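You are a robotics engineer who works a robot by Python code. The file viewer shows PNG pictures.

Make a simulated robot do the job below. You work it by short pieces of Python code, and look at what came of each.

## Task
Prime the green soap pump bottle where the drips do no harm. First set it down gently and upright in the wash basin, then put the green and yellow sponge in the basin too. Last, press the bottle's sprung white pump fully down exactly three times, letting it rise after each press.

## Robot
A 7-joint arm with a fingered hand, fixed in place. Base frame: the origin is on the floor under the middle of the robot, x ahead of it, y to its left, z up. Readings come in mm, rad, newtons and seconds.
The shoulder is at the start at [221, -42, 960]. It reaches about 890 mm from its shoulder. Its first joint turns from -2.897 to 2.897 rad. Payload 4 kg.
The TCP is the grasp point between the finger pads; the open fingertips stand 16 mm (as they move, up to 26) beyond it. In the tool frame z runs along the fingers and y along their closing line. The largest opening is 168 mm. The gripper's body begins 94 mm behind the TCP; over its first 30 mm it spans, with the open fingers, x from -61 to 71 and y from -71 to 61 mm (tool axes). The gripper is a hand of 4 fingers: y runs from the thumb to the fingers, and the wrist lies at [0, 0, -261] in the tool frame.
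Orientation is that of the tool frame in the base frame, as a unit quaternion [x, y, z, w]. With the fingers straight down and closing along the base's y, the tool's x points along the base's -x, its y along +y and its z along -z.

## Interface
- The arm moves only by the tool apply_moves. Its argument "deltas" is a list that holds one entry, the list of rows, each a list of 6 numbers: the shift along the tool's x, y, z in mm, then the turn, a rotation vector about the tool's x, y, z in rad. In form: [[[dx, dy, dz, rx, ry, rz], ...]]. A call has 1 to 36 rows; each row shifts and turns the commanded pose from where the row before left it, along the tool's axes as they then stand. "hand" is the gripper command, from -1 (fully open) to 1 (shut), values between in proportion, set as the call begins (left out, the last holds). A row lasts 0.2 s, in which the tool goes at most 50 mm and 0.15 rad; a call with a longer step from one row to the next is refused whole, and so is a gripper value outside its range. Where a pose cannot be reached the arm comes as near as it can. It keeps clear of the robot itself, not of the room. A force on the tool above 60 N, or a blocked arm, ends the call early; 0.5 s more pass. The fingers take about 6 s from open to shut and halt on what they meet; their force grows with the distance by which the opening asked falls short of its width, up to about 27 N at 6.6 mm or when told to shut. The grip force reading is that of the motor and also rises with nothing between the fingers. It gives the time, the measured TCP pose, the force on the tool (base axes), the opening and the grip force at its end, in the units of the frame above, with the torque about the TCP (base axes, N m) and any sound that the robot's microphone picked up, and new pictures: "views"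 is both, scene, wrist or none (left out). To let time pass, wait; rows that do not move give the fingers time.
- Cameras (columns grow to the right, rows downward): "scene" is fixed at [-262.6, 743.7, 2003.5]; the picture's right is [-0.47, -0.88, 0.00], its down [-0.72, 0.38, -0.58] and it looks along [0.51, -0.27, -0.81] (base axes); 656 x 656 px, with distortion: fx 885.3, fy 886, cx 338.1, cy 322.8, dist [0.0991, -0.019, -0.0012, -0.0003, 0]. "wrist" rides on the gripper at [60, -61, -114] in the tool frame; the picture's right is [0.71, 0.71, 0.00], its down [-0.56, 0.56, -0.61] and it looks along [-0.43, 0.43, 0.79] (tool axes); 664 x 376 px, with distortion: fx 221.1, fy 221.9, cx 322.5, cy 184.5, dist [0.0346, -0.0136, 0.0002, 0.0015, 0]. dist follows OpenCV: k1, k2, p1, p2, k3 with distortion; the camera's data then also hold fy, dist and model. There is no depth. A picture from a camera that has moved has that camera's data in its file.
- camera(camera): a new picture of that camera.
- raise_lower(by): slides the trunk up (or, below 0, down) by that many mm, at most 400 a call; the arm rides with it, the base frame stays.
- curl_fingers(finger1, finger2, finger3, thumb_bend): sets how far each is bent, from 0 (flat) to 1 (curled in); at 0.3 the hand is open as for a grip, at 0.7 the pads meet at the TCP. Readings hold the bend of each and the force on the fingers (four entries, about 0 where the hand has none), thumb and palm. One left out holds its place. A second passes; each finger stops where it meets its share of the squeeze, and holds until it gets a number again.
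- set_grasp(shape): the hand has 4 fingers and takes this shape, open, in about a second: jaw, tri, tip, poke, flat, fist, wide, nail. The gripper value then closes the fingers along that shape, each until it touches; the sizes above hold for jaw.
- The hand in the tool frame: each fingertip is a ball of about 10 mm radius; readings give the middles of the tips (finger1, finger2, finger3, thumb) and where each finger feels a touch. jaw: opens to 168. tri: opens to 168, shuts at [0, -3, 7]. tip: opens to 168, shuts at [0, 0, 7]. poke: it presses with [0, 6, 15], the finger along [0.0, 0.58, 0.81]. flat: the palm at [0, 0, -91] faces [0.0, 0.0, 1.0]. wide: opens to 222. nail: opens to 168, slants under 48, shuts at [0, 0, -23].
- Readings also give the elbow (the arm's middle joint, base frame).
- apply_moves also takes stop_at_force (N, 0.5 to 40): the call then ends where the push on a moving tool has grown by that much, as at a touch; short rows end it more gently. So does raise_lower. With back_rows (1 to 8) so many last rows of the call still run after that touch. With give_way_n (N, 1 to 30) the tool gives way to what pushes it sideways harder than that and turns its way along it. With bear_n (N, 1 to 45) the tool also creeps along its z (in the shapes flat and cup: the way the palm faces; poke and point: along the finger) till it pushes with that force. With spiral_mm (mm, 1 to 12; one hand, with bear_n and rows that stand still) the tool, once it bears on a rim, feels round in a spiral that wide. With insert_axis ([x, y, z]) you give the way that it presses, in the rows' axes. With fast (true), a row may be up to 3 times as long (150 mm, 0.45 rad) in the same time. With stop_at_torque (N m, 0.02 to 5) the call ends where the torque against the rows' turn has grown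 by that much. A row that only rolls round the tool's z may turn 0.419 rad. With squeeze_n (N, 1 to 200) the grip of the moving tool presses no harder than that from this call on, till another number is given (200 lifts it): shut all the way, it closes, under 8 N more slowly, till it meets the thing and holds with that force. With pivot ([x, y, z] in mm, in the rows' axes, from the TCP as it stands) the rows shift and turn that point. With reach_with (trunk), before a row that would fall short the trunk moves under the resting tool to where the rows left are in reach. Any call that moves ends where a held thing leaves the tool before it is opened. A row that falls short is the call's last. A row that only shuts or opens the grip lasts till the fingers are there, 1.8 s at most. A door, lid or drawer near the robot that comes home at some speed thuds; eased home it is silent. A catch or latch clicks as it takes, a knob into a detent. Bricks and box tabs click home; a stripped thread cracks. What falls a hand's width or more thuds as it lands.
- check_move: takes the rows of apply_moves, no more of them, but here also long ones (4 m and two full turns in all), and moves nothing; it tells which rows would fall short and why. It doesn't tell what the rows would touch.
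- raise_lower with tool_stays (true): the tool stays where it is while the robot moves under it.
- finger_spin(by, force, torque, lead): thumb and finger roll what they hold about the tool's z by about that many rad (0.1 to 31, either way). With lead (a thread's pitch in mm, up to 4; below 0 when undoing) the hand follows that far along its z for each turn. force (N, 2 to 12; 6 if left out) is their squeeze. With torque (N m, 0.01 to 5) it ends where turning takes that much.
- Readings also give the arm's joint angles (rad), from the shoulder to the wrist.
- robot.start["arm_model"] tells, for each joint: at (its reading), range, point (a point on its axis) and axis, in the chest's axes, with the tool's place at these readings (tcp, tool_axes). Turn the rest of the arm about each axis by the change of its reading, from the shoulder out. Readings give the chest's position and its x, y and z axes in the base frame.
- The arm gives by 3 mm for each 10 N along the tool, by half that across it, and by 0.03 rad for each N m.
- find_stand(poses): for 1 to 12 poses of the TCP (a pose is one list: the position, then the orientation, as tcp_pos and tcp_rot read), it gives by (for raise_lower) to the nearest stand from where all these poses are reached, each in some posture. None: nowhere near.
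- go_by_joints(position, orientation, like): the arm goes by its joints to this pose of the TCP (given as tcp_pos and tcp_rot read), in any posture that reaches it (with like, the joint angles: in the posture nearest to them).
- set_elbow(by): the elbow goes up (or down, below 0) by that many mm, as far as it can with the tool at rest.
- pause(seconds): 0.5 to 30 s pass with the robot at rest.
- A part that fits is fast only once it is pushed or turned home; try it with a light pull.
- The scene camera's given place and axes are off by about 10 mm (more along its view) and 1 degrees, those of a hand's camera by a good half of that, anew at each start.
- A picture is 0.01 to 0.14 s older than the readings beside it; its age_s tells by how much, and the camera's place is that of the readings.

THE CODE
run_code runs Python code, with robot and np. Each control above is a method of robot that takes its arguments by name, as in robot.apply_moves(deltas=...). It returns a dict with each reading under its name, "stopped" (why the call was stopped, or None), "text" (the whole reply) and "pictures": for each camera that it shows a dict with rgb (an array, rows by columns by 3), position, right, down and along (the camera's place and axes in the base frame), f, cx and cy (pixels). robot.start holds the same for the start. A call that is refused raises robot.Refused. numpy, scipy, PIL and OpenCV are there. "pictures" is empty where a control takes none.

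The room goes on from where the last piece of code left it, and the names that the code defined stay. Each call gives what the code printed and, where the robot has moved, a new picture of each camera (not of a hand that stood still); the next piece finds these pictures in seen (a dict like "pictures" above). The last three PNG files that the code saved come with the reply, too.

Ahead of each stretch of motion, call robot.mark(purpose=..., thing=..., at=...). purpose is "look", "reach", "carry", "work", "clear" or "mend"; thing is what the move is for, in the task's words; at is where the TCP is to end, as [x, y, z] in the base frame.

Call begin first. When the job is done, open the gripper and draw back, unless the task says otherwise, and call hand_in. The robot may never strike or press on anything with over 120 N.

Request:
begin()

```text
The code runs in /workdir/runs/start0.
time_s: 0.0
tcp_pos: [450.9, 74.3, 1196.2]
tcp_rot: [0.0, 1.0, 0.0, 0.0]
contact_force: [0.2, -0.4, -0.2]
moment: [-0.01, -0.01, 0.03]
width: 167.6
finger_force: 0.1
shape: jaw
bend: [0.3, 0.3, 0.3, 0.3]
finger forces: [0.0, 0.0, 0.1, 0.1, 0.0, 0.0]
fingertips: [[92.8, 0.4, 6.7], [-0.2, 93.6, 7.4], [-92.9, -0.2, 7.0], [-0.2, -93.3, 6.5]]
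joint angles: [0.257, -0.724, -0.086, 1.222, 0.0, 2.005, -1.103]
elbow: [230.6, -34.2, 1302.6]
trunk travel left (down, up): [-524.0, 66.0]
chest position: [-0.1, 0.0, 1039.8]
chest axes: [[1.0, 0.0004, 0.0], [-0.0004, 1.0, -0.0001], [0.0, 0.0001, 1.0]]
at 0 s; pictures: scene, wrist
```

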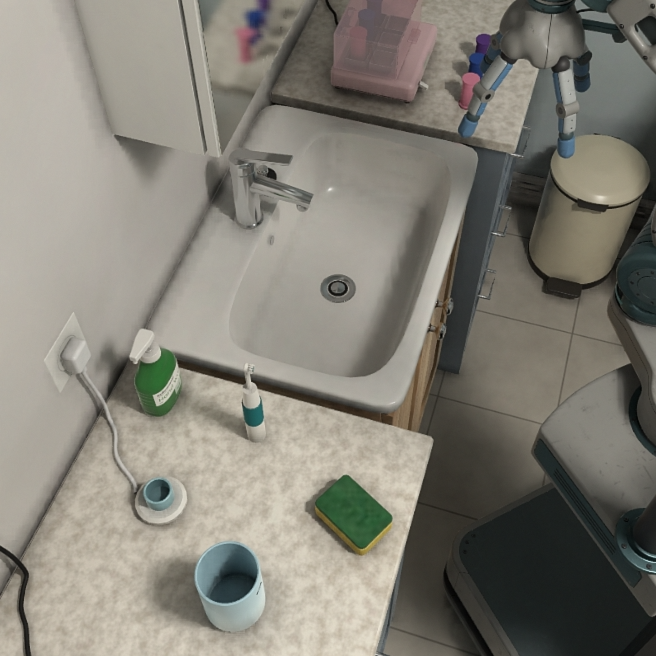

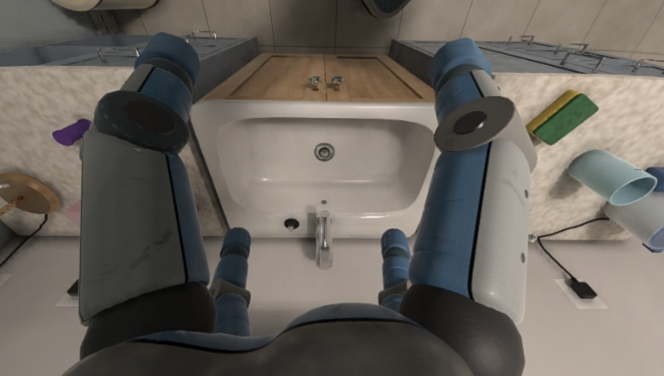

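```python
import cv2, json
from PIL import Image
s=robot.start
for k,v in s.items():
    if k!='pictures': print(k, v)
for c,p in s['pictures'].items():
    print(c,{k:v for k,v in p.items() if k!='rgb'})
S0=s['pictures']['scene']; W0=s['pictures']['wrist']
def crop(p,x0,y0,x1,y1,sc,name):
    im=Image.fromarray(p['rgb'][y0:y1,x0:x1]).resize(((x1-x0)*sc,(y1-y0)*sc),Image.BICUBIC); im.save(name)
crop(S0,0,0,656,656,2,'s.png'); crop(W0,0,0,664,376,2,'w.png'); crop(S0,100,310,290,460,6,'b.png')
```

```text
stopped None
text time_s: 0.0
tcp_pos: [450.9, 74.3, 1196.2]
tcp_rot: [0.0, 1.0, 0.0, 0.0]
contact_force: [0.2, -0.4, -0.2]
moment: [-0.01, -0.01, 0.03]
width: 167.6
finger_force: 0.1
shape: jaw
bend: [0.3, 0.3, 0.3, 0.3]
finger forces: [0.0, 0.0, 0.1, 0.1, 0.0, 0.0]
fingertips: [[92.8, 0.4, 6.7], [-0.2, 93.6, 7.4], [-92.9, -0.2, 7.0], [-0.2, -93.3, 6.5]]
joint angles: [0.257, -0.724, -0.086, 1.222, 0.0, 2.005, -1.103]
elbow: [230.6, -34.2, 1302.6]
trunk travel left (down, up): [-524.0, 66.0]
chest position: [-0.1, 0.0, 1039.8]
chest axes: [[1.0, 0.0004, 0.0], [-0.0004, 1.0, -0.0001], [0.0, 0.0001, 1.0]]
time_s 0.0
tcp_pos [450.9, 74.3, 1196.2]
tcp_rot [0.0, 1.0, 0.0, 0.0]
contact_force [0.2, -0.4, -0.2]
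moment [-0.01, -0.01, 0.03]
width 167.6
finger_force 0.1
shape jaw
bend [0.3, 0.3, 0.3, 0.3]
finger forces [0.0, 0.0, 0.1, 0.1, 0.0, 0.0]
fingertips [[92.8, 0.4, 6.7], [-0.2, 93.6, 7.4], [-92.9, -0.2, 7.0], [-0.2, -93.3, 6.5]]
joint angles [0.257, -0.724, -0.086, 1.222, 0.0, 2.005, -1.103]
elbow [230.6, -34.2, 1302.6]
trunk travel left (down, up) [-524.0, 66.0]
chest position [-0.1, 0.0, 1039.8]
chest axes [[1.0, 0.0004, 0.0], [-0.0004, 1.0, -0.0001], [0.0, 0.0001, 1.0]]
arm_model {'at': [0.25674, -0.72484, -0.08517, 1.22103, 0.0, 2.00573, -1.10287], 'range': [[-2.86234, 2.86234], [-2.35619, 2.35619], [-1.46608, 2.05949], [0.03491, 2.56563], [-1.46608, 1.46608], [-2.00713, 2.00713], [-3.00197, 3.00197]], 'point': [[60.0, 0.0, -159.7], [220.5, -42.2, -79.7], [220.5, -42.2, 0.1], [232.6, -36.1, 264.4], [390.2, 43.6, 386.2], [450.8, 74.3, 417.8], [450.9, 74.3, 347.8]], 'axis': [[0.0, 0.0001, -1.0], [0.0, 0.0001, -1.0], [-0.4513, 0.8924, 0.0], [-0.4513, 0.8924, 0.0], [0.3761, 0.1902, -0.9069], [-0.4513, 0.8924, 0.0], [0.0001, 0.0001, -1.0]], 'slides': [False, False, False, False, False, False, False], 'tcp': [450.9, 74.3, 157.0], 'tool_axes': [[-1.0, -0.0004, -0.0001], [-0.0004, 1.0, 0.0001], [0.0001, 0.0001, -1.0]]}
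scene {'position': array([-262.6,  743.7, 2003.5]), 'right': array([-0.4701, -0.8826,  0.    ]), 'down': array([-0.7178,  0.3824, -0.5818]), 'along': array([ 0.5135, -0.2735, -0.8133]), 'f': 885.3, 'cx': 338.1, 'cy': 322.8, 'fy': 886.0, 'dist': array([ 0.0991, -0.019 , -0.0012, -0.0003,  0.    ]), 'model': 'radial', 'age_s': 0.018}
wrist {'position': array([ 391.1,   13.3, 1309.2]), 'right': array([-0.7076,  0.7067, -0.    ]), 'down': array([0.5582, 0.5589, 0.6133]), 'along': array([ 0.4334,  0.4339, -0.7899]), 'f': 221.1, 'cx': 322.5, 'cy': 184.5, 'fy': 221.9, 'dist': array([ 0.0346, -0.0136,  0.0002,  0.0015,  0.    ]), 'model': 'radial', 'age_s': 0.04}
at 0 s; pictures: s.png, w.png, b.png
```

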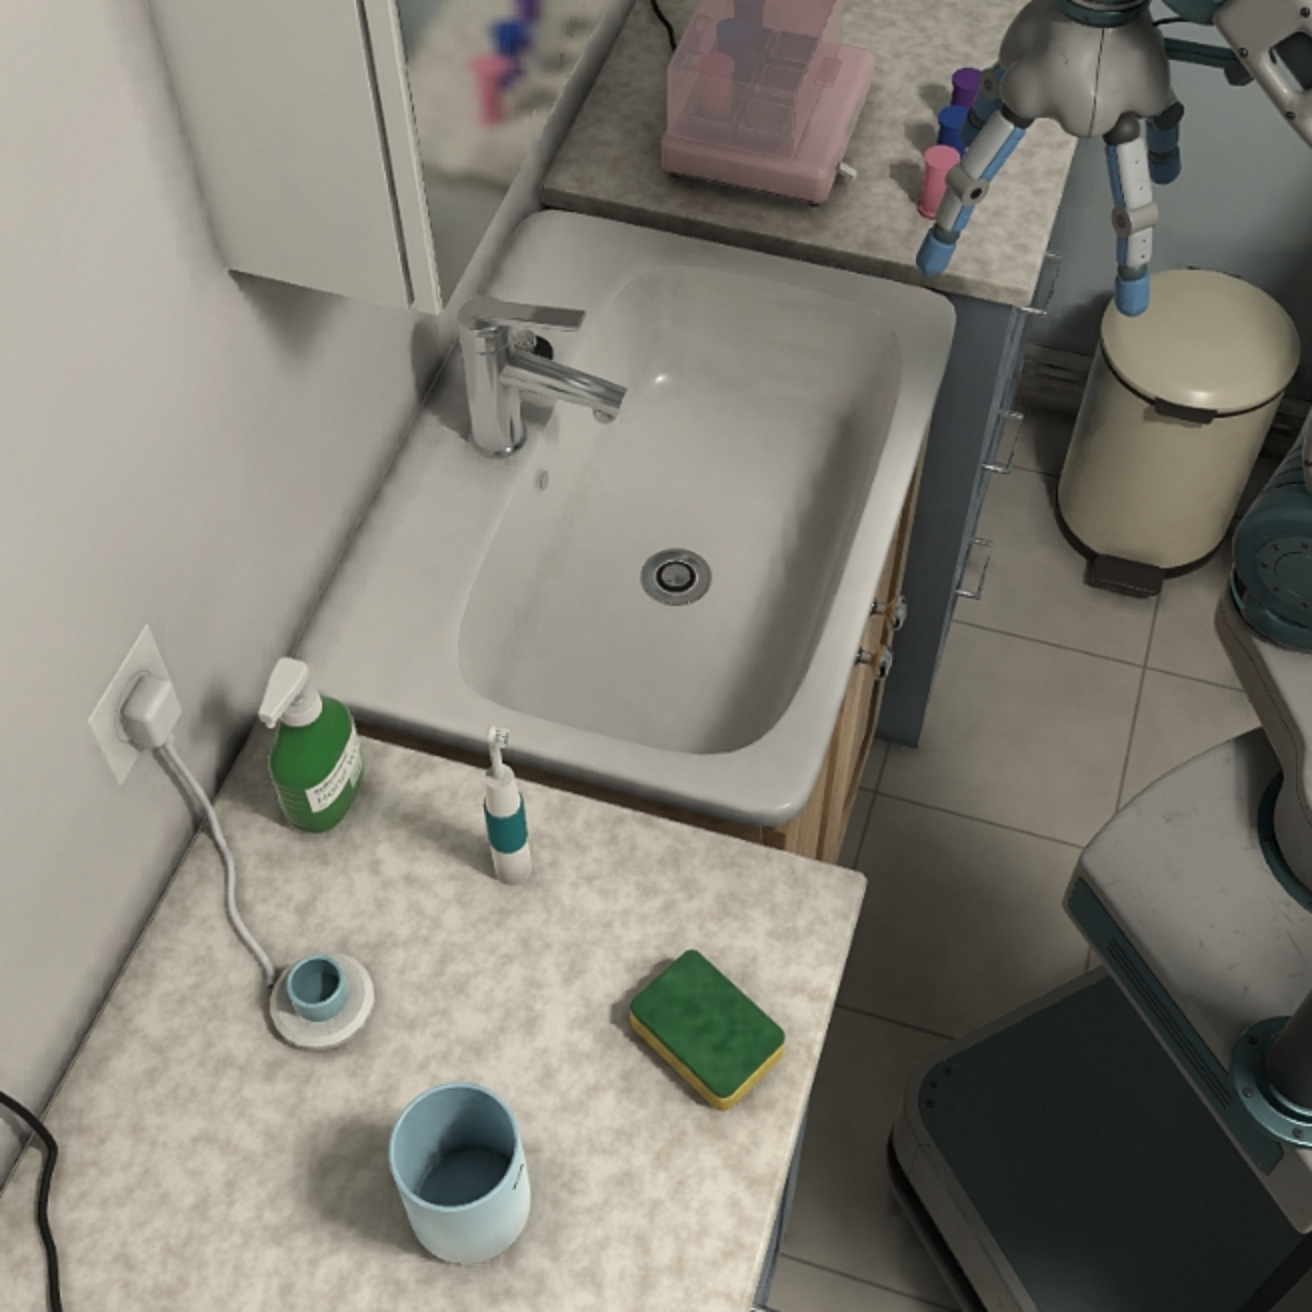

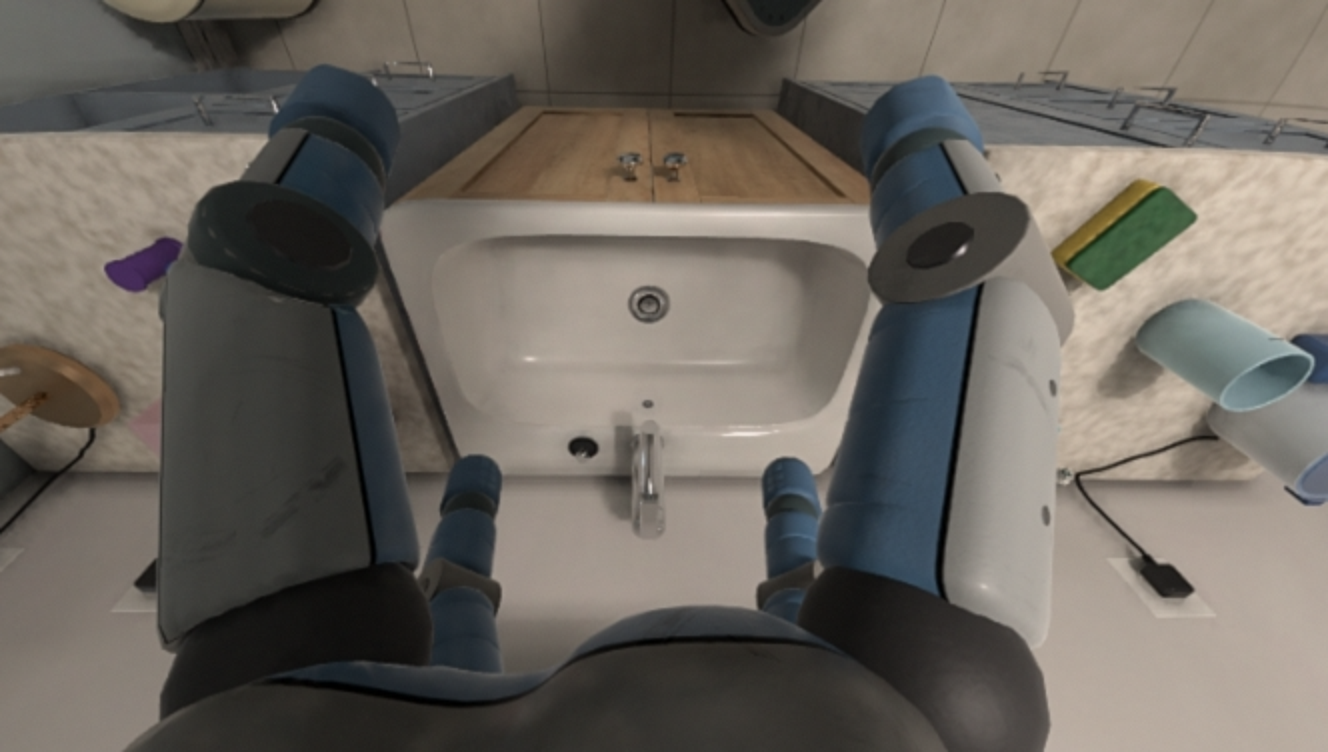

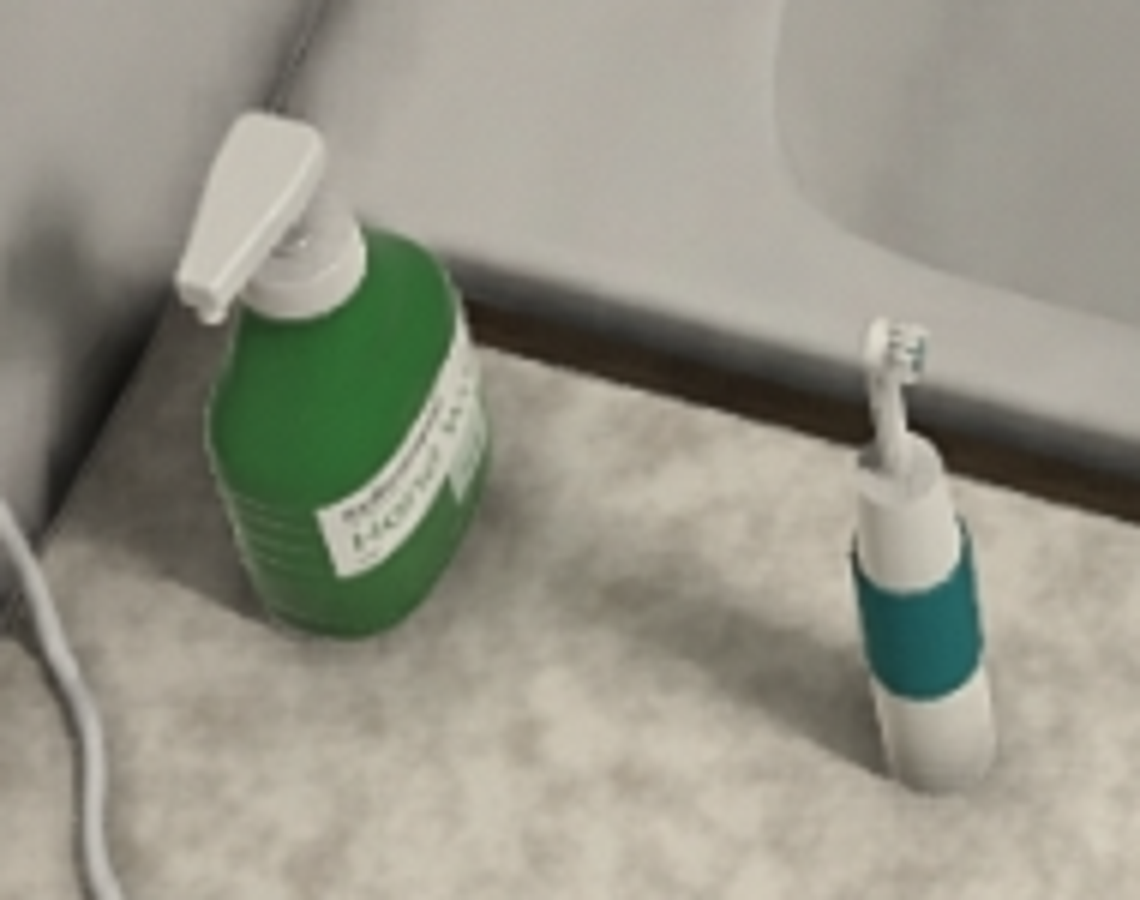

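```python
from scipy.spatial.transform import Rotation as Rot, Slerp
np.set_printoptions(precision=3,suppress=True,linewidth=160)
def K(p): return np.array([[p['f'],0,p['cx']],[0,p['fy'],p['cy']],[0,0,1.]])
def Rc(p): return np.array([p['right'],p['down'],p['along']]).T
def ray(p,uv):
    x=cv2.undistortPoints(np.array([[uv]],float),K(p),np.array(p['dist'],float))[0,0]
    d=Rc(p)@np.array([x[0],x[1],1]); return np.array(p['position'],float),d/np.linalg.norm(d)
def proj(p,X):
    X=np.atleast_2d(np.array(X,float)); Xc=(X-p['position'])@Rc(p)
    return cv2.projectPoints(Xc,np.zeros(3),np.zeros(3),K(p),np.array(p['dist'],float))[0][:,0]
def onz(p,uv,z):
    o,d=ray(p,uv); return o+d*(z-o[2])/d[2]
def tri(*obs):
    A=np.zeros((3,3));b=np.zeros(3);rs=[ray(p,uv) for p,uv in obs]
    for o,d in rs:
        M=np.eye(3)-np.outer(d,d);A+=M;b+=M@o
    X=np.linalg.solve(A,b)
    return X,[round(float(np.linalg.norm(np.cross(X-o,d))),1) for o,d in rs]
from PIL import ImageDraw
def cropg(p,x0,y0,x1,y1,sc,name,step=10,pts=None,lines=None,gain=None):
    a=p['rgb'][y0:y1,x0:x1]
    if gain is not None: a=np.clip((a.astype(float)-gain[0])*255/(gain[1]-gain[0]),0,255).astype(np.uint8)
    im=Image.fromarray(a).resize(((x1-x0)*sc,(y1-y0)*sc),Image.BICUBIC)
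    d=ImageDraw.Draw(im)
    f=lambda u,v:((u-x0+.5)*sc,(v-y0+.5)*sc)
    for x in range(-(-x0//step)*step,x1,step):
        X=f(x,0)[0]; d.line([X,0,X,8],fill='red'); d.text((X+2,8),str(x),fill='red')
        for y in range(-(-y0//step)*step,y1,step):
            X,Y=f(x,y); d.point([X,Y],fill='red');d.point([X+1,Y],fill='red')
    for y in range(-(-y0//step)*step,y1,step):
        Y=f(0,y)[1]; d.line([0,Y,8,Y],fill='red'); d.text((10,Y-4),str(y),fill='red')
    if pts is not None:
        for u,v in pts:
            X,Y=f(u,v); d.ellipse([X-2,Y-2,X+2,Y+2],outline='magenta')
    if lines is not None:
        for L in lines: d.line([f(u,v) for u,v in L],fill='cyan')
    if name: im.save(name)
    return im
print('drain',tri((S0,(337.7,288)),(W0,(324,151.5))))
cropg(S0,300,460,410,570,9,'a.png'); cropg(W0,510,75,664,215,7,'b.png'); cropg(S0,440,0,620,170,6,'c.png',pts=proj(S0,np.array(s['tcp_pos'])+Rot.from_quat(s['tcp_rot']).apply(s['fingertips'])))
```

```text
drain (array([636.177, 264.417, 689.356]), [1.9, 1.9])
at 0 s; pictures: a.png, b.png, c.png
```

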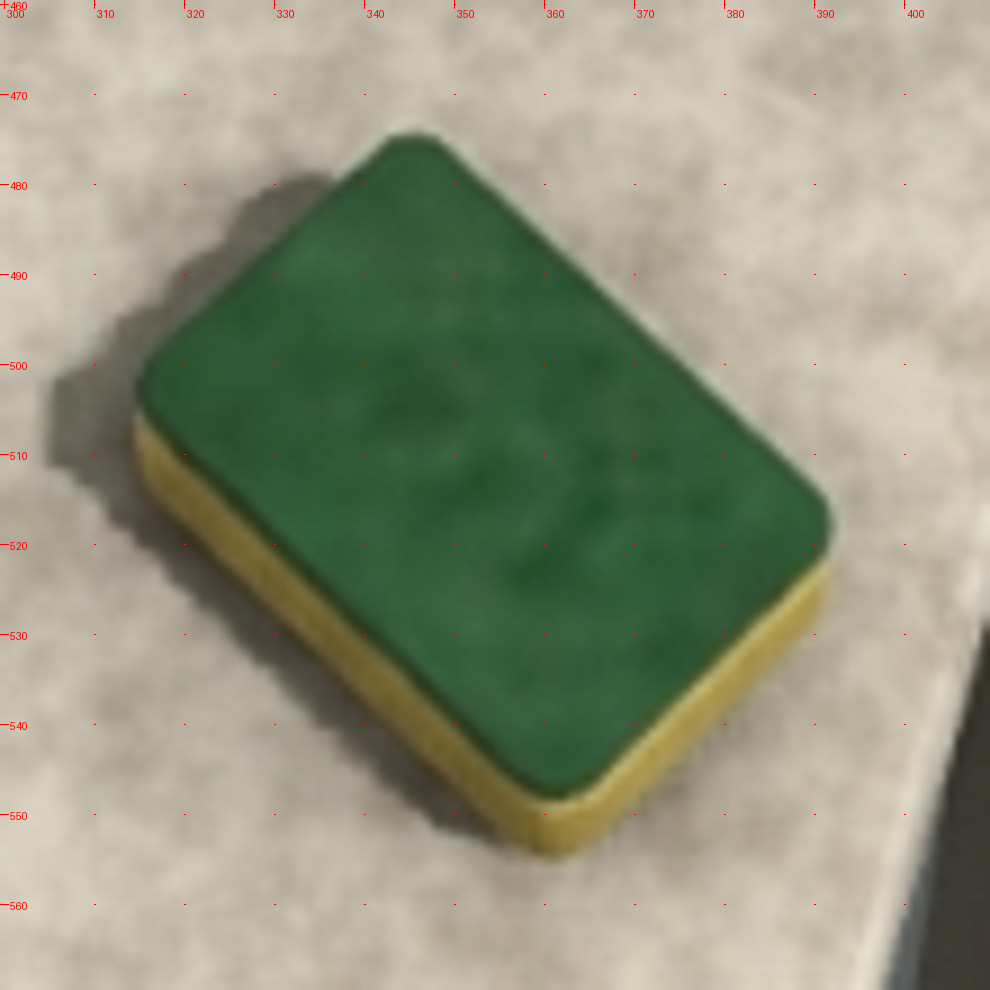

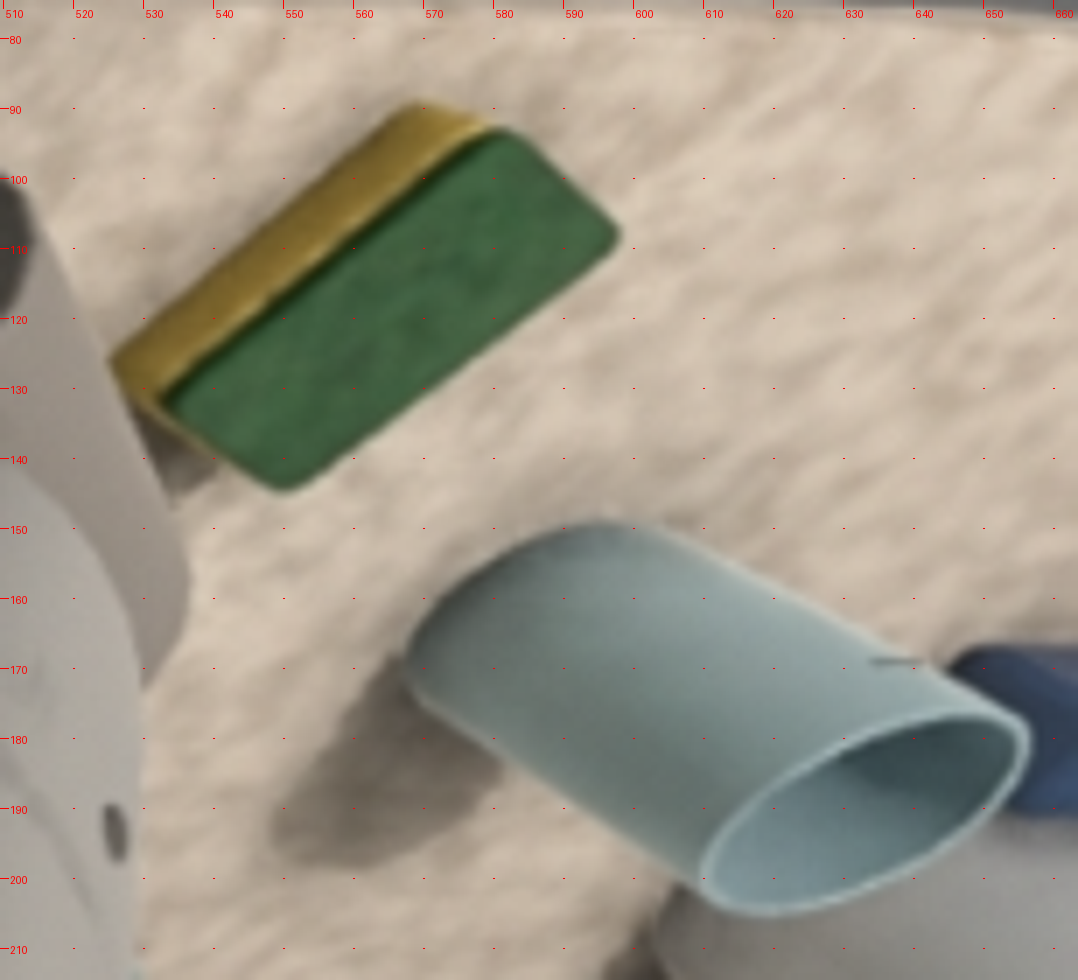

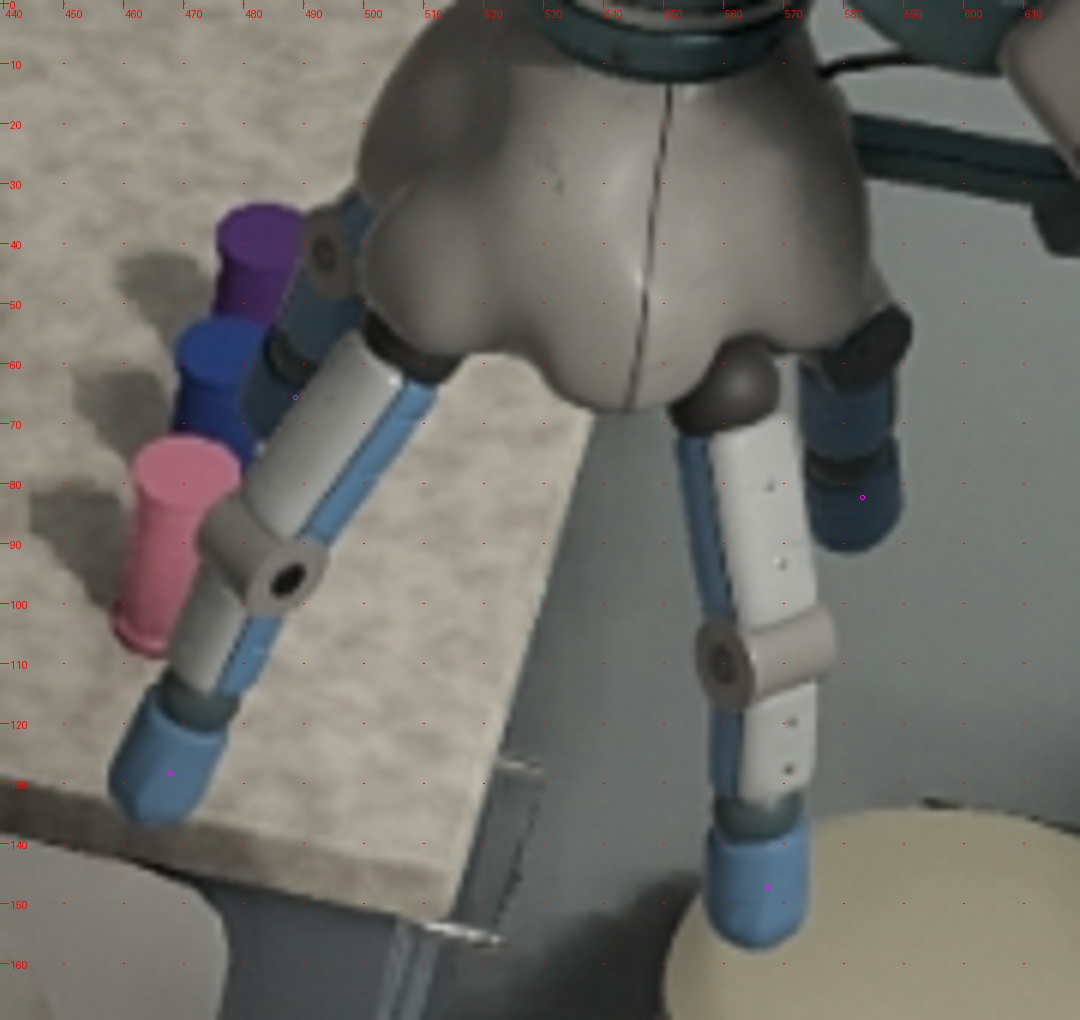

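```python
sp_s=[(345.5,471.5),(394.5,517.5),(361,550),(312,503)]; sp_w=[(532,132.5),(581.5,91.5),(600,108),(549.5,146)]
for a,b in zip(sp_s,sp_w): print(tri((S0,a),(W0,b)))
print('cup top',tri((S0,(228,573)),(W0,(633,191))))
print('overflow',tri((S0,(270.5,239.5)),(W0,(323.7,201.5))))
print('plug',tri((S0,(266,173)),(W0,(291,223.5))))
print('knobs',tri((S0,(448,305)),(W0,(314.5,80.5))),tri((S0,(441,330)),(W0,(337,80.5))))
cropg(S0,110,320,200,430,10,'a.png'); cropg(W0,180,70,450,280,4,'b.png');cropg(S0,130,90,490,440,3,'c.png',step=20,gain=(60,200))
```

```text
(array([224.295, 472.345, 864.165]), [0.2, 0.2])
(array([133.246, 445.959, 863.848]), [0.1, 0.1])
(array([114.392, 508.423, 864.69 ]), [0.0, 0.0])
(array([205.896, 535.651, 862.503]), [0.7, 0.7])
cup top (array([142.196, 682.461, 943.565]), [2.8, 2.8])
overflow (array([727.327, 354.355, 783.183]), [1.5, 1.5])
plug (array([828.689, 310.977, 839.794]), [2.0, 2.0])
knobs (array([508.356, 100.301, 684.483]), [1.8, 1.8]) (array([466.61 , 141.759, 684.352]), [1.5, 1.5])
at 0 s; pictures: a.png, b.png, c.png
```

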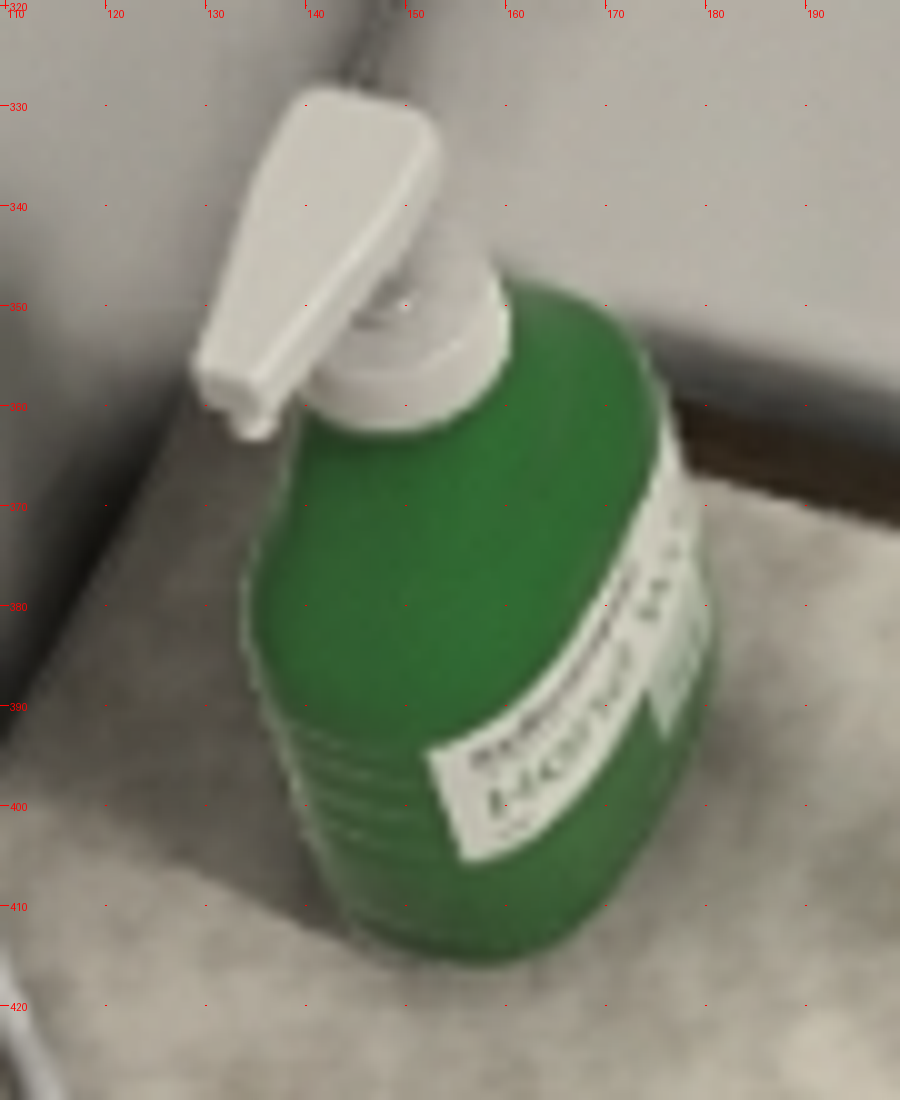

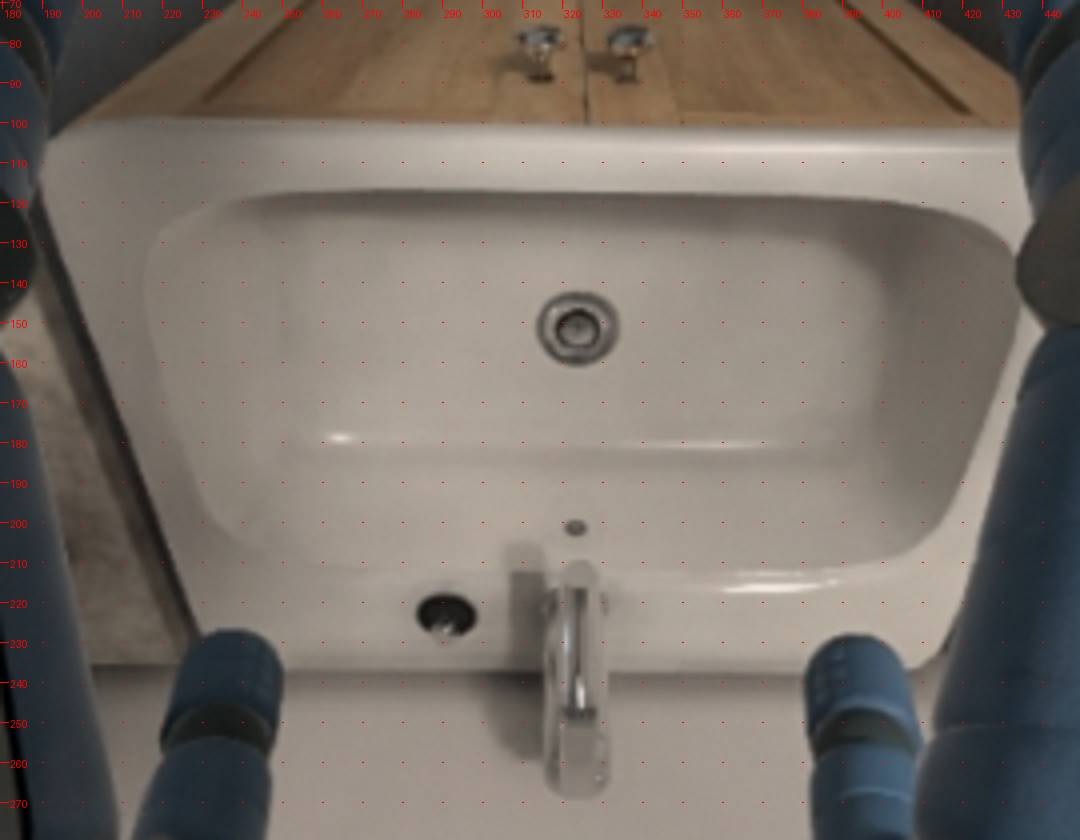

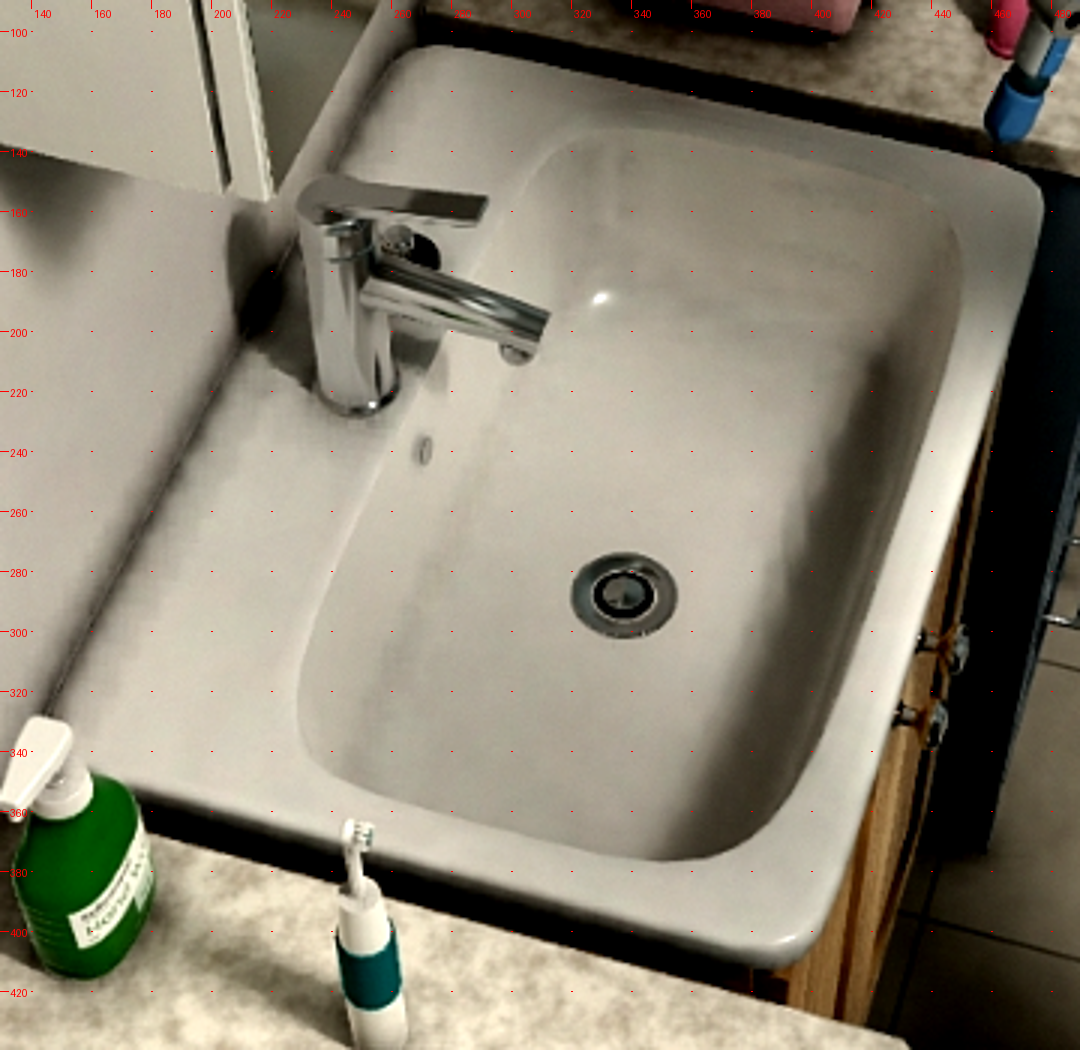

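```python
c=np.sqrt(.5); U=np.array([c,c,0]);V=np.array([-c,c,0]);Z=np.array([0,0,1.]); RM=np.array([U,V,Z]).T
def room(X): return np.array(X)@RM
def base(q): return np.array(q,float)@RM.T
print('sponge bottom', tri((S0,(361,556.5)),(W0,(600,108))))
# sponge bottom: vertical under top corners
for X,p,uv in [((114.4,508.4),S0,(361,557)),((133.2,446),W0,(569,87.5)),((224.3,472.3),W0,(523.5,126.5))]:
    zs=np.arange(800,870.); e=np.linalg.norm(proj(p,[[X[0],X[1],z] for z in zs])-uv,axis=1); print(zs[e.argmin()],e.min())
for z in (825,835,845):
    print('z',z)
    print(' front edge scene',[room(onz(S0,uv,z)) for uv in [(432,438),(408,530),(376,655)]])
    print(' front edge wrist',[room(onz(W0,uv,z)) for uv in [(500,73),(580,74.5),(660,78)]])
    print(' back edge scene',[room(onz(S0,uv,z)) for uv in [(128,358),(110,394),(50,507),(0,597)]])
    print(' back edge wrist',[room(onz(W0,uv,z)) for uv in [(545,240),(620,240),(210,235.5),(50,236)]])
    print(' side edge',[room(onz(S0,uv,z)) for uv in [(180,367),(430,436)]])
    print(' bottle',room(onz(S0,(162,396),z)),'brush',room(onz(S0,(256.5,434),z)),'charger',room(onz(S0,(161,502),z)),'cup',room(onz(S0,(236,602),z)))
for z in (820,835,850):
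    print('rim',z)
    print([room(onz(S0,uv,z)) for uv in [(228,330),(260,238),(300,155),(330,132),(400,144),(450,185),(425,280),(395,350),(350,376),(290,364)]])
    print([room(onz(W0,uv,z)) for uv in [(324,117.5),(324,212),(219,170),(427,168)]])
```

```text
sponge bottom (array([109.895, 512.7  , 859.612]), [1.9, 1.9])
840.0 0.4078347061372843
836.0 0.20607837390963743
838.0 1.0482796605173699
z 825
 front edge scene [array([390.199,  66.583, 825.   ]), array([389.105, 216.679, 825.   ]), array([387.564, 390.124, 825.   ])]
 front edge wrist [array([385.406,  80.864, 825.   ]), array([388.445, 238.442, 825.   ]), array([390.881, 410.252, 825.   ])]
 back edge scene [array([884.153,  67.755, 825.   ]), array([882.267, 136.255, 825.   ]), array([881.034, 328.495, 825.   ]), array([882.378, 459.683, 825.   ])]
 back edge wrist [array([895.042, 475.2  , 825.   ]), array([895.192, 726.767, 825.   ]), array([ 877.094, -643.162,  825.   ]), array([  877.211, -1170.466,   825.   ])]
 side edge [array([799.331,  59.707, 825.   ]), array([393.829,  64.19 , 825.   ])]
 bottle [804.911 116.691 825.   ] brush [643.35  136.777 825.   ] charger [735.463 277.851 825.   ] cup [582.862 379.441 825.   ]
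z 835
 front edge scene [array([389.775,  72.056, 835.   ]), array([388.69 , 220.878, 835.   ]), array([387.162, 392.851, 835.   ])]
 front edge wrist [array([383.352,  73.676, 835.   ]), array([386.328, 228.001, 835.   ]), array([388.714, 396.262, 835.   ])]
 back edge scene [array([879.537,  73.218, 835.   ]), array([877.667, 141.137, 835.   ]), array([876.445, 331.745, 835.   ]), array([877.778, 461.82 , 835.   ])]
 back edge wrist [array([882.463, 459.869, 835.   ]), array([882.61 , 706.241, 835.   ]), array([ 864.886, -635.396,  835.   ]), array([  865.  , -1151.81,   835.  ])]
 side edge [array([795.435,  65.238, 835.   ]), array([393.374,  69.683, 835.   ])]
 bottle [800.967 121.738 835.   ] brush [640.778 141.654 835.   ] charger [732.109 281.531 835.   ] cup [580.803 382.259 835.   ]
z 845
 front edge scene [array([389.35 ,  77.529, 845.   ]), array([388.275, 225.077, 845.   ]), array([386.76 , 395.579, 845.   ])]
 front edge wrist [array([381.298,  66.489, 845.   ]), array([384.211, 217.559, 845.   ]), array([386.546, 382.272, 845.   ])]
 back edge scene [array([874.922,  78.68 , 845.   ]), array([873.067, 146.019, 845.   ]), array([871.856, 334.996, 845.   ]), array([873.177, 463.957, 845.   ])]
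 back edge wrist [array([869.883, 444.537, 845.   ]), array([870.027, 685.714, 845.   ]), array([ 852.677, -627.63 ,  845.   ]), array([  852.789, -1133.154,   845.   ])]
 side edge [array([791.539,  70.769, 845.   ]), array([392.918,  75.176, 845.   ])]
 bottle [797.024 126.786 845.   ] brush [638.206 146.532 845.   ] charger [728.755 285.211 845.   ] cup [578.744 385.078 845.   ]
rim 820
[array([754.745, -32.005, 820.   ]), array([ 772.159, -233.557,  820.   ]), array([ 769.806, -450.229,  820.   ]), array([ 734.084, -526.629,  820.   ]), array([ 596.357, -533.952,  820.   ]), array([ 480.958, -456.297,  820.   ]), array([ 471.869, -226.832,  820.   ]), array([483.965, -73.522, 820.   ]), array([539.17 ,  -5.194, 820.   ]), array([636.823,   1.068, 820.   ])]
[array([ 474.419, -263.715,  820.   ]), array([ 773.208, -262.23 ,  820.   ]), array([ 617.404, -541.617,  820.   ]), array([610.876,   7.391, 820.   ])]
rim 835
[array([749.491, -22.58 , 835.   ]), array([ 766.684, -221.578,  835.   ]), array([ 764.361, -435.505,  835.   ]), array([ 729.092, -510.936,  835.   ]), array([ 593.11 , -518.166,  835.   ]), array([ 479.173, -441.496,  835.   ]), array([ 470.2  , -214.939,  835.   ]), array([482.143, -63.571, 835.   ]), array([536.648,   3.891, 835.   ]), array([633.063,  10.073, 835.   ])]
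[array([ 468.641, -263.82 ,  835.   ]), array([ 758.268, -262.381,  835.   ]), array([ 607.24 , -533.201,  835.   ]), array([600.913,  -1.027, 835.   ])]
rim 850
[array([744.236, -13.156, 850.   ]), array([ 761.209, -209.599,  850.   ]), array([ 758.916, -420.78 ,  850.   ]), array([ 724.1  , -495.243,  850.   ]), array([ 589.863, -502.38 ,  850.   ]), array([ 477.389, -426.694,  850.   ]), array([ 468.531, -203.045,  850.   ]), array([480.321, -53.621, 850.   ]), array([534.126,  12.975, 850.   ]), array([629.304,  19.078, 850.   ])]
[array([ 462.862, -263.925,  850.   ]), array([ 743.327, -262.532,  850.   ]), array([ 597.077, -524.785,  850.   ]), array([590.95 ,  -9.444, 850.   ])]
at 0 s; pictures: none, as the robot has not moved
```

```python
def onu(p,uv,u):
    o,d=ray(p,uv); o=room(o);d=room(d); return o+d*(u-o[0])/d[0]
def onv(p,uv,v):
    o,d=ray(p,uv); o=room(o);d=room(d); return o+d*(v-o[1])/d[1]
print('cam',room(S0['position']))
print('pump top',onu(S0,(144,335),800),onv(S0,(144,335),122))
print('collar top',onu(S0,(148.5,348.5),800),onv(S0,(148.5,348.5),122))
print('brush top',onu(S0,(247,365),641),onv(S0,(247,365),142))
a=onu(S0,(114,134),877);print('cab',a,onv(S0,(219,156),a[1]),onv(S0,(199,0),a[1]),onv(S0,(76,0),a[1]))
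print('tap',onv(S0,(311,199),-263),onv(S0,(291,159),-263),onv(S0,(240,155),-263),onv(S0,(249,219),-263))
print('socket plug',onu(S0,(68,352),877))
z=onv(S0,(144,335),122)[2]
print([room(onz(S0,uv,z)) for uv in [(140,327.5),(153,331),(135.5,357.5),(129,356),(135.5,337),(149,341)]])
print('shoulder',room([221,-42,960]),'tcp',room(s['tcp_pos']))
```

```text
cam [ 340.189  711.562 2003.5  ]
pump top [800.    120.592 996.82 ] [798.905 122.    999.218]
collar top [800.    120.019 962.705] [798.46  122.    966.189]
brush top [ 641.     138.005 1018.09 ] [ 638.905  142.    1024.953]
cab [ 877.     -45.338 1195.844] [ 730.612  -45.338 1199.375] [ 725.835  -45.338 1424.374] [ 877.096  -45.338 1391.52 ]
tap [ 684.791 -263.     915.744] [ 716.247 -263.     997.669] [ 804.761 -263.     981.233] [ 802.817 -263.     828.311]
socket plug [ 877.     184.602 1012.978]
[array([809.354, 111.997, 999.218]), array([789.91 , 112.239, 999.218]), array([794.495, 159.282, 999.218]), array([803.828, 159.584, 999.218]), array([808.573, 128.437, 999.218]), array([788.293, 129.207, 999.218])]
shoulder [ 126.572 -185.969  960.   ] tcp [ 371.372 -266.296 1196.2  ]
at 0 s; pictures: none, as the robot has not moved
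```

```python
ZC=837.
def ring(cu,cv,z,a,b,yaw=0,n=2.,N=48):
    t=np.linspace(0,2*np.pi,N+1); x=b*np.sign(np.cos(t))*abs(np.cos(t))**(2/n); y=a*np.sign(np.sin(t))*abs(np.sin(t))**(2/n)
    return base(np.c_[cu+x*np.cos(yaw)-y*np.sin(yaw),cv+x*np.sin(yaw)+y*np.cos(yaw),np.full(N+1,z)])
cu,cv_=799.5,121
L=[proj(S0,ring(cu,cv_,ZC+h,a,b,0,n)) for h,a,b,n in [(3,39,24,2.4),(20,42,26,2.4),(80,42,26,2.4),(113,15.5,15.5,2),(127,15.5,15.5,2)]]
cropg(S0,110,320,200,430,10,'a.png',lines=L)
R0=Rot.from_quat([0,1,0,0])
def lean(beta,phi,roll=0):
    # lean from the vertical by beta toward azimuth phi (0: wrist toward -v, 90: toward -u)
    return Rot.from_rotvec(-Z*np.radians(phi))*Rot.from_rotvec(U*np.radians(beta))*R0*Rot.from_rotvec([0,0,np.radians(roll)])
Rg=lean(43,20)
print(room(Rg.apply([0,0,1])),room(Rg.apply([c,-c,0])))
from scipy.interpolate import CubicSpline
cmd={'p':np.array(s['tcp_pos'],float),'R':Rot.from_quat(s['tcp_rot'])}
def plan(wps,step=35,astep=0.11,ease=True,start=None):
    p0,Rs=start if start else (cmd['p'],cmd['R'])
    P=np.array([p0]+[w[0] for w in wps]); Rl=Rot.concatenate([Rs]+[w[1] for w in wps])
    d=[max(np.linalg.norm(P[i+1]-P[i])/step,(Rl[i].inv()*Rl[i+1]).magnitude()/astep,1e-3) for i in range(len(P)-1)]
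    T=np.r_[0,np.cumsum(d)]; cs=CubicSpline(T,P,bc_type='natural'); sl=Slerp(T,Rl)
    n=int(np.ceil(T[-1]))+(2 if ease else 0); w=np.ones(n)
    if ease and n>=5: w[0]=w[-1]=.3; w[1]=w[-2]=.7
    elif ease: w[0]=w[-1]=.5
    ts=np.clip(np.cumsum(w)/w.sum()*T[-1],0,T[-1])
    return [(cs(t),sl(t)) for t in ts]
def rows(poses,start=None):
    p,R=start if start else (cmd['p'],cmd['R']); out=[]
    for q,Q in poses:
        out.append([float(x) for x in np.r_[R.inv().apply(q-p),(R.inv()*Q).as_rotvec()]]); p,R=q,Q
    return out
Cg=base([799.5,121,ZC+50]); Pg=Cg-Rg.apply([0,0,15])
az=base([np.sin(np.radians(20)),np.cos(np.radians(20)),0])
Ppre=Pg-az*115+Z*25
print(room(Pg),room(Ppre),room(Pg+Rg.apply([0,0,-261])),room(Ppre+Rg.apply([0,0,-261])))
pl=plan([(base([640,-110,1010]),lean(33,20,-5)),(Ppre,Rg),(Pg,Rg)])
for p,R in pl: print(room(p).round(),room(p+R.apply([0,0,-261])).round())
print(robot.check_move(deltas=[rows(pl)])['text'])
def wcam(p,R):
    Rw=R*R0.inv(); q=dict(W0); q['position']=p+R.apply([60,-61,-114])
    for k in ('right','down','along'): q[k]=Rw.apply(W0[k])
    return q
for p,R in pl[8:]: print(room(p).round(),proj(wcam(p,R),[base([799.5,121,ZC+h]) for h in (0,80,160)]).round().tolist())
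```

```text
[ 0.233  0.641 -0.731] [-0.94   0.342  0.   ]
[796.001 111.387 897.97 ] [756.669   3.322 922.97 ] [ 735.121  -55.88  1088.854] [ 695.789 -163.944 1113.854]
[ 379. -262. 1191.] [ 378. -266. 1452.]
[ 398. -252. 1179.] [ 394. -266. 1439.]
[ 424. -238. 1161.] [ 417. -266. 1421.]
[ 450. -224. 1144.] [ 439. -266. 1401.]
[ 476. -210. 1126.] [ 461. -265. 1380.]
[ 502. -195. 1108.] [ 482. -264. 1359.]
[ 528. -180. 1090.] [ 503. -262. 1337.]
[ 554. -165. 1072.] [ 524. -259. 1314.]
[ 580. -149. 1054.] [ 544. -256. 1289.]
[ 605. -133. 1035.] [ 564. -251. 1264.]
[ 631. -116. 1017.] [ 584. -246. 1238.]
[656. -99. 998.] [ 606. -237. 1214.]
[681. -80. 979.] [ 629. -225. 1190.]
[705. -60. 961.] [ 650. -212. 1167.]
[727. -38. 945.] [ 670. -196. 1145.]
[746. -14. 931.] [ 687. -177. 1125.]
[762.  14. 919.] [ 701. -153. 1110.]
[775.  45. 910.] [ 714. -123. 1101.]
[786.  77. 904.] [ 725.  -90. 1095.]
[793. 101. 900.] [ 732.  -66. 1091.]
[796. 111. 898.] [ 735.  -56. 1089.]
would fall short: row 10, 11, 12, 13, 14, 15, 16, 17 (row 10: joint 5, 6 at its end (1 is at the shoulder); short by 21.0 mm and 0.035 rad; no clear posture reaches the last pose from here; it does with the tool turned by [0.227, -0.052, -0.122] rad about the base axes; with reach_with the robot looks for a place from which the rows are in reach)
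fingertips at the last pose, as now bent (base frame): [[402.0, 662.0, 938.0], [521.0, 717.0, 938.0], [562.0, 630.0, 848.0], [443.0, 574.0, 849.0]]
[ 580. -149. 1054.] [[405.0, 143.0], [433.0, 162.0], [469.0, 186.0]]
[ 605. -133. 1035.] [[399.0, 135.0], [429.0, 153.0], [469.0, 177.0]]
[ 631. -116. 1017.] [[392.0, 126.0], [426.0, 144.0], [471.0, 168.0]]
[656. -99. 998.] [[387.0, 119.0], [425.0, 137.0], [475.0, 161.0]]
[681. -80. 979.] [[382.0, 114.0], [425.0, 132.0], [483.0, 157.0]]
[705. -60. 961.] [[377.0, 109.0], [425.0, 127.0], [492.0, 153.0]]
[727. -38. 945.] [[370.0, 105.0], [423.0, 123.0], [502.0, 150.0]]
[746. -14. 931.] [[360.0, 103.0], [419.0, 123.0], [511.0, 152.0]]
[762.  14. 919.] [[347.0, 106.0], [412.0, 128.0], [518.0, 161.0]]
[775.  45. 910.] [[331.0, 114.0], [401.0, 140.0], [522.0, 185.0]]
[786.  77. 904.] [[310.0, 127.0], [383.0, 160.0], [520.0, 222.0]]
[793. 101. 900.] [[291.0, 138.0], [365.0, 179.0], [514.0, 259.0]]
[796. 111. 898.] [[282.0, 143.0], [357.0, 188.0], [511.0, 279.0]]
at 0 s; pictures: scene, wrist, a.png
```

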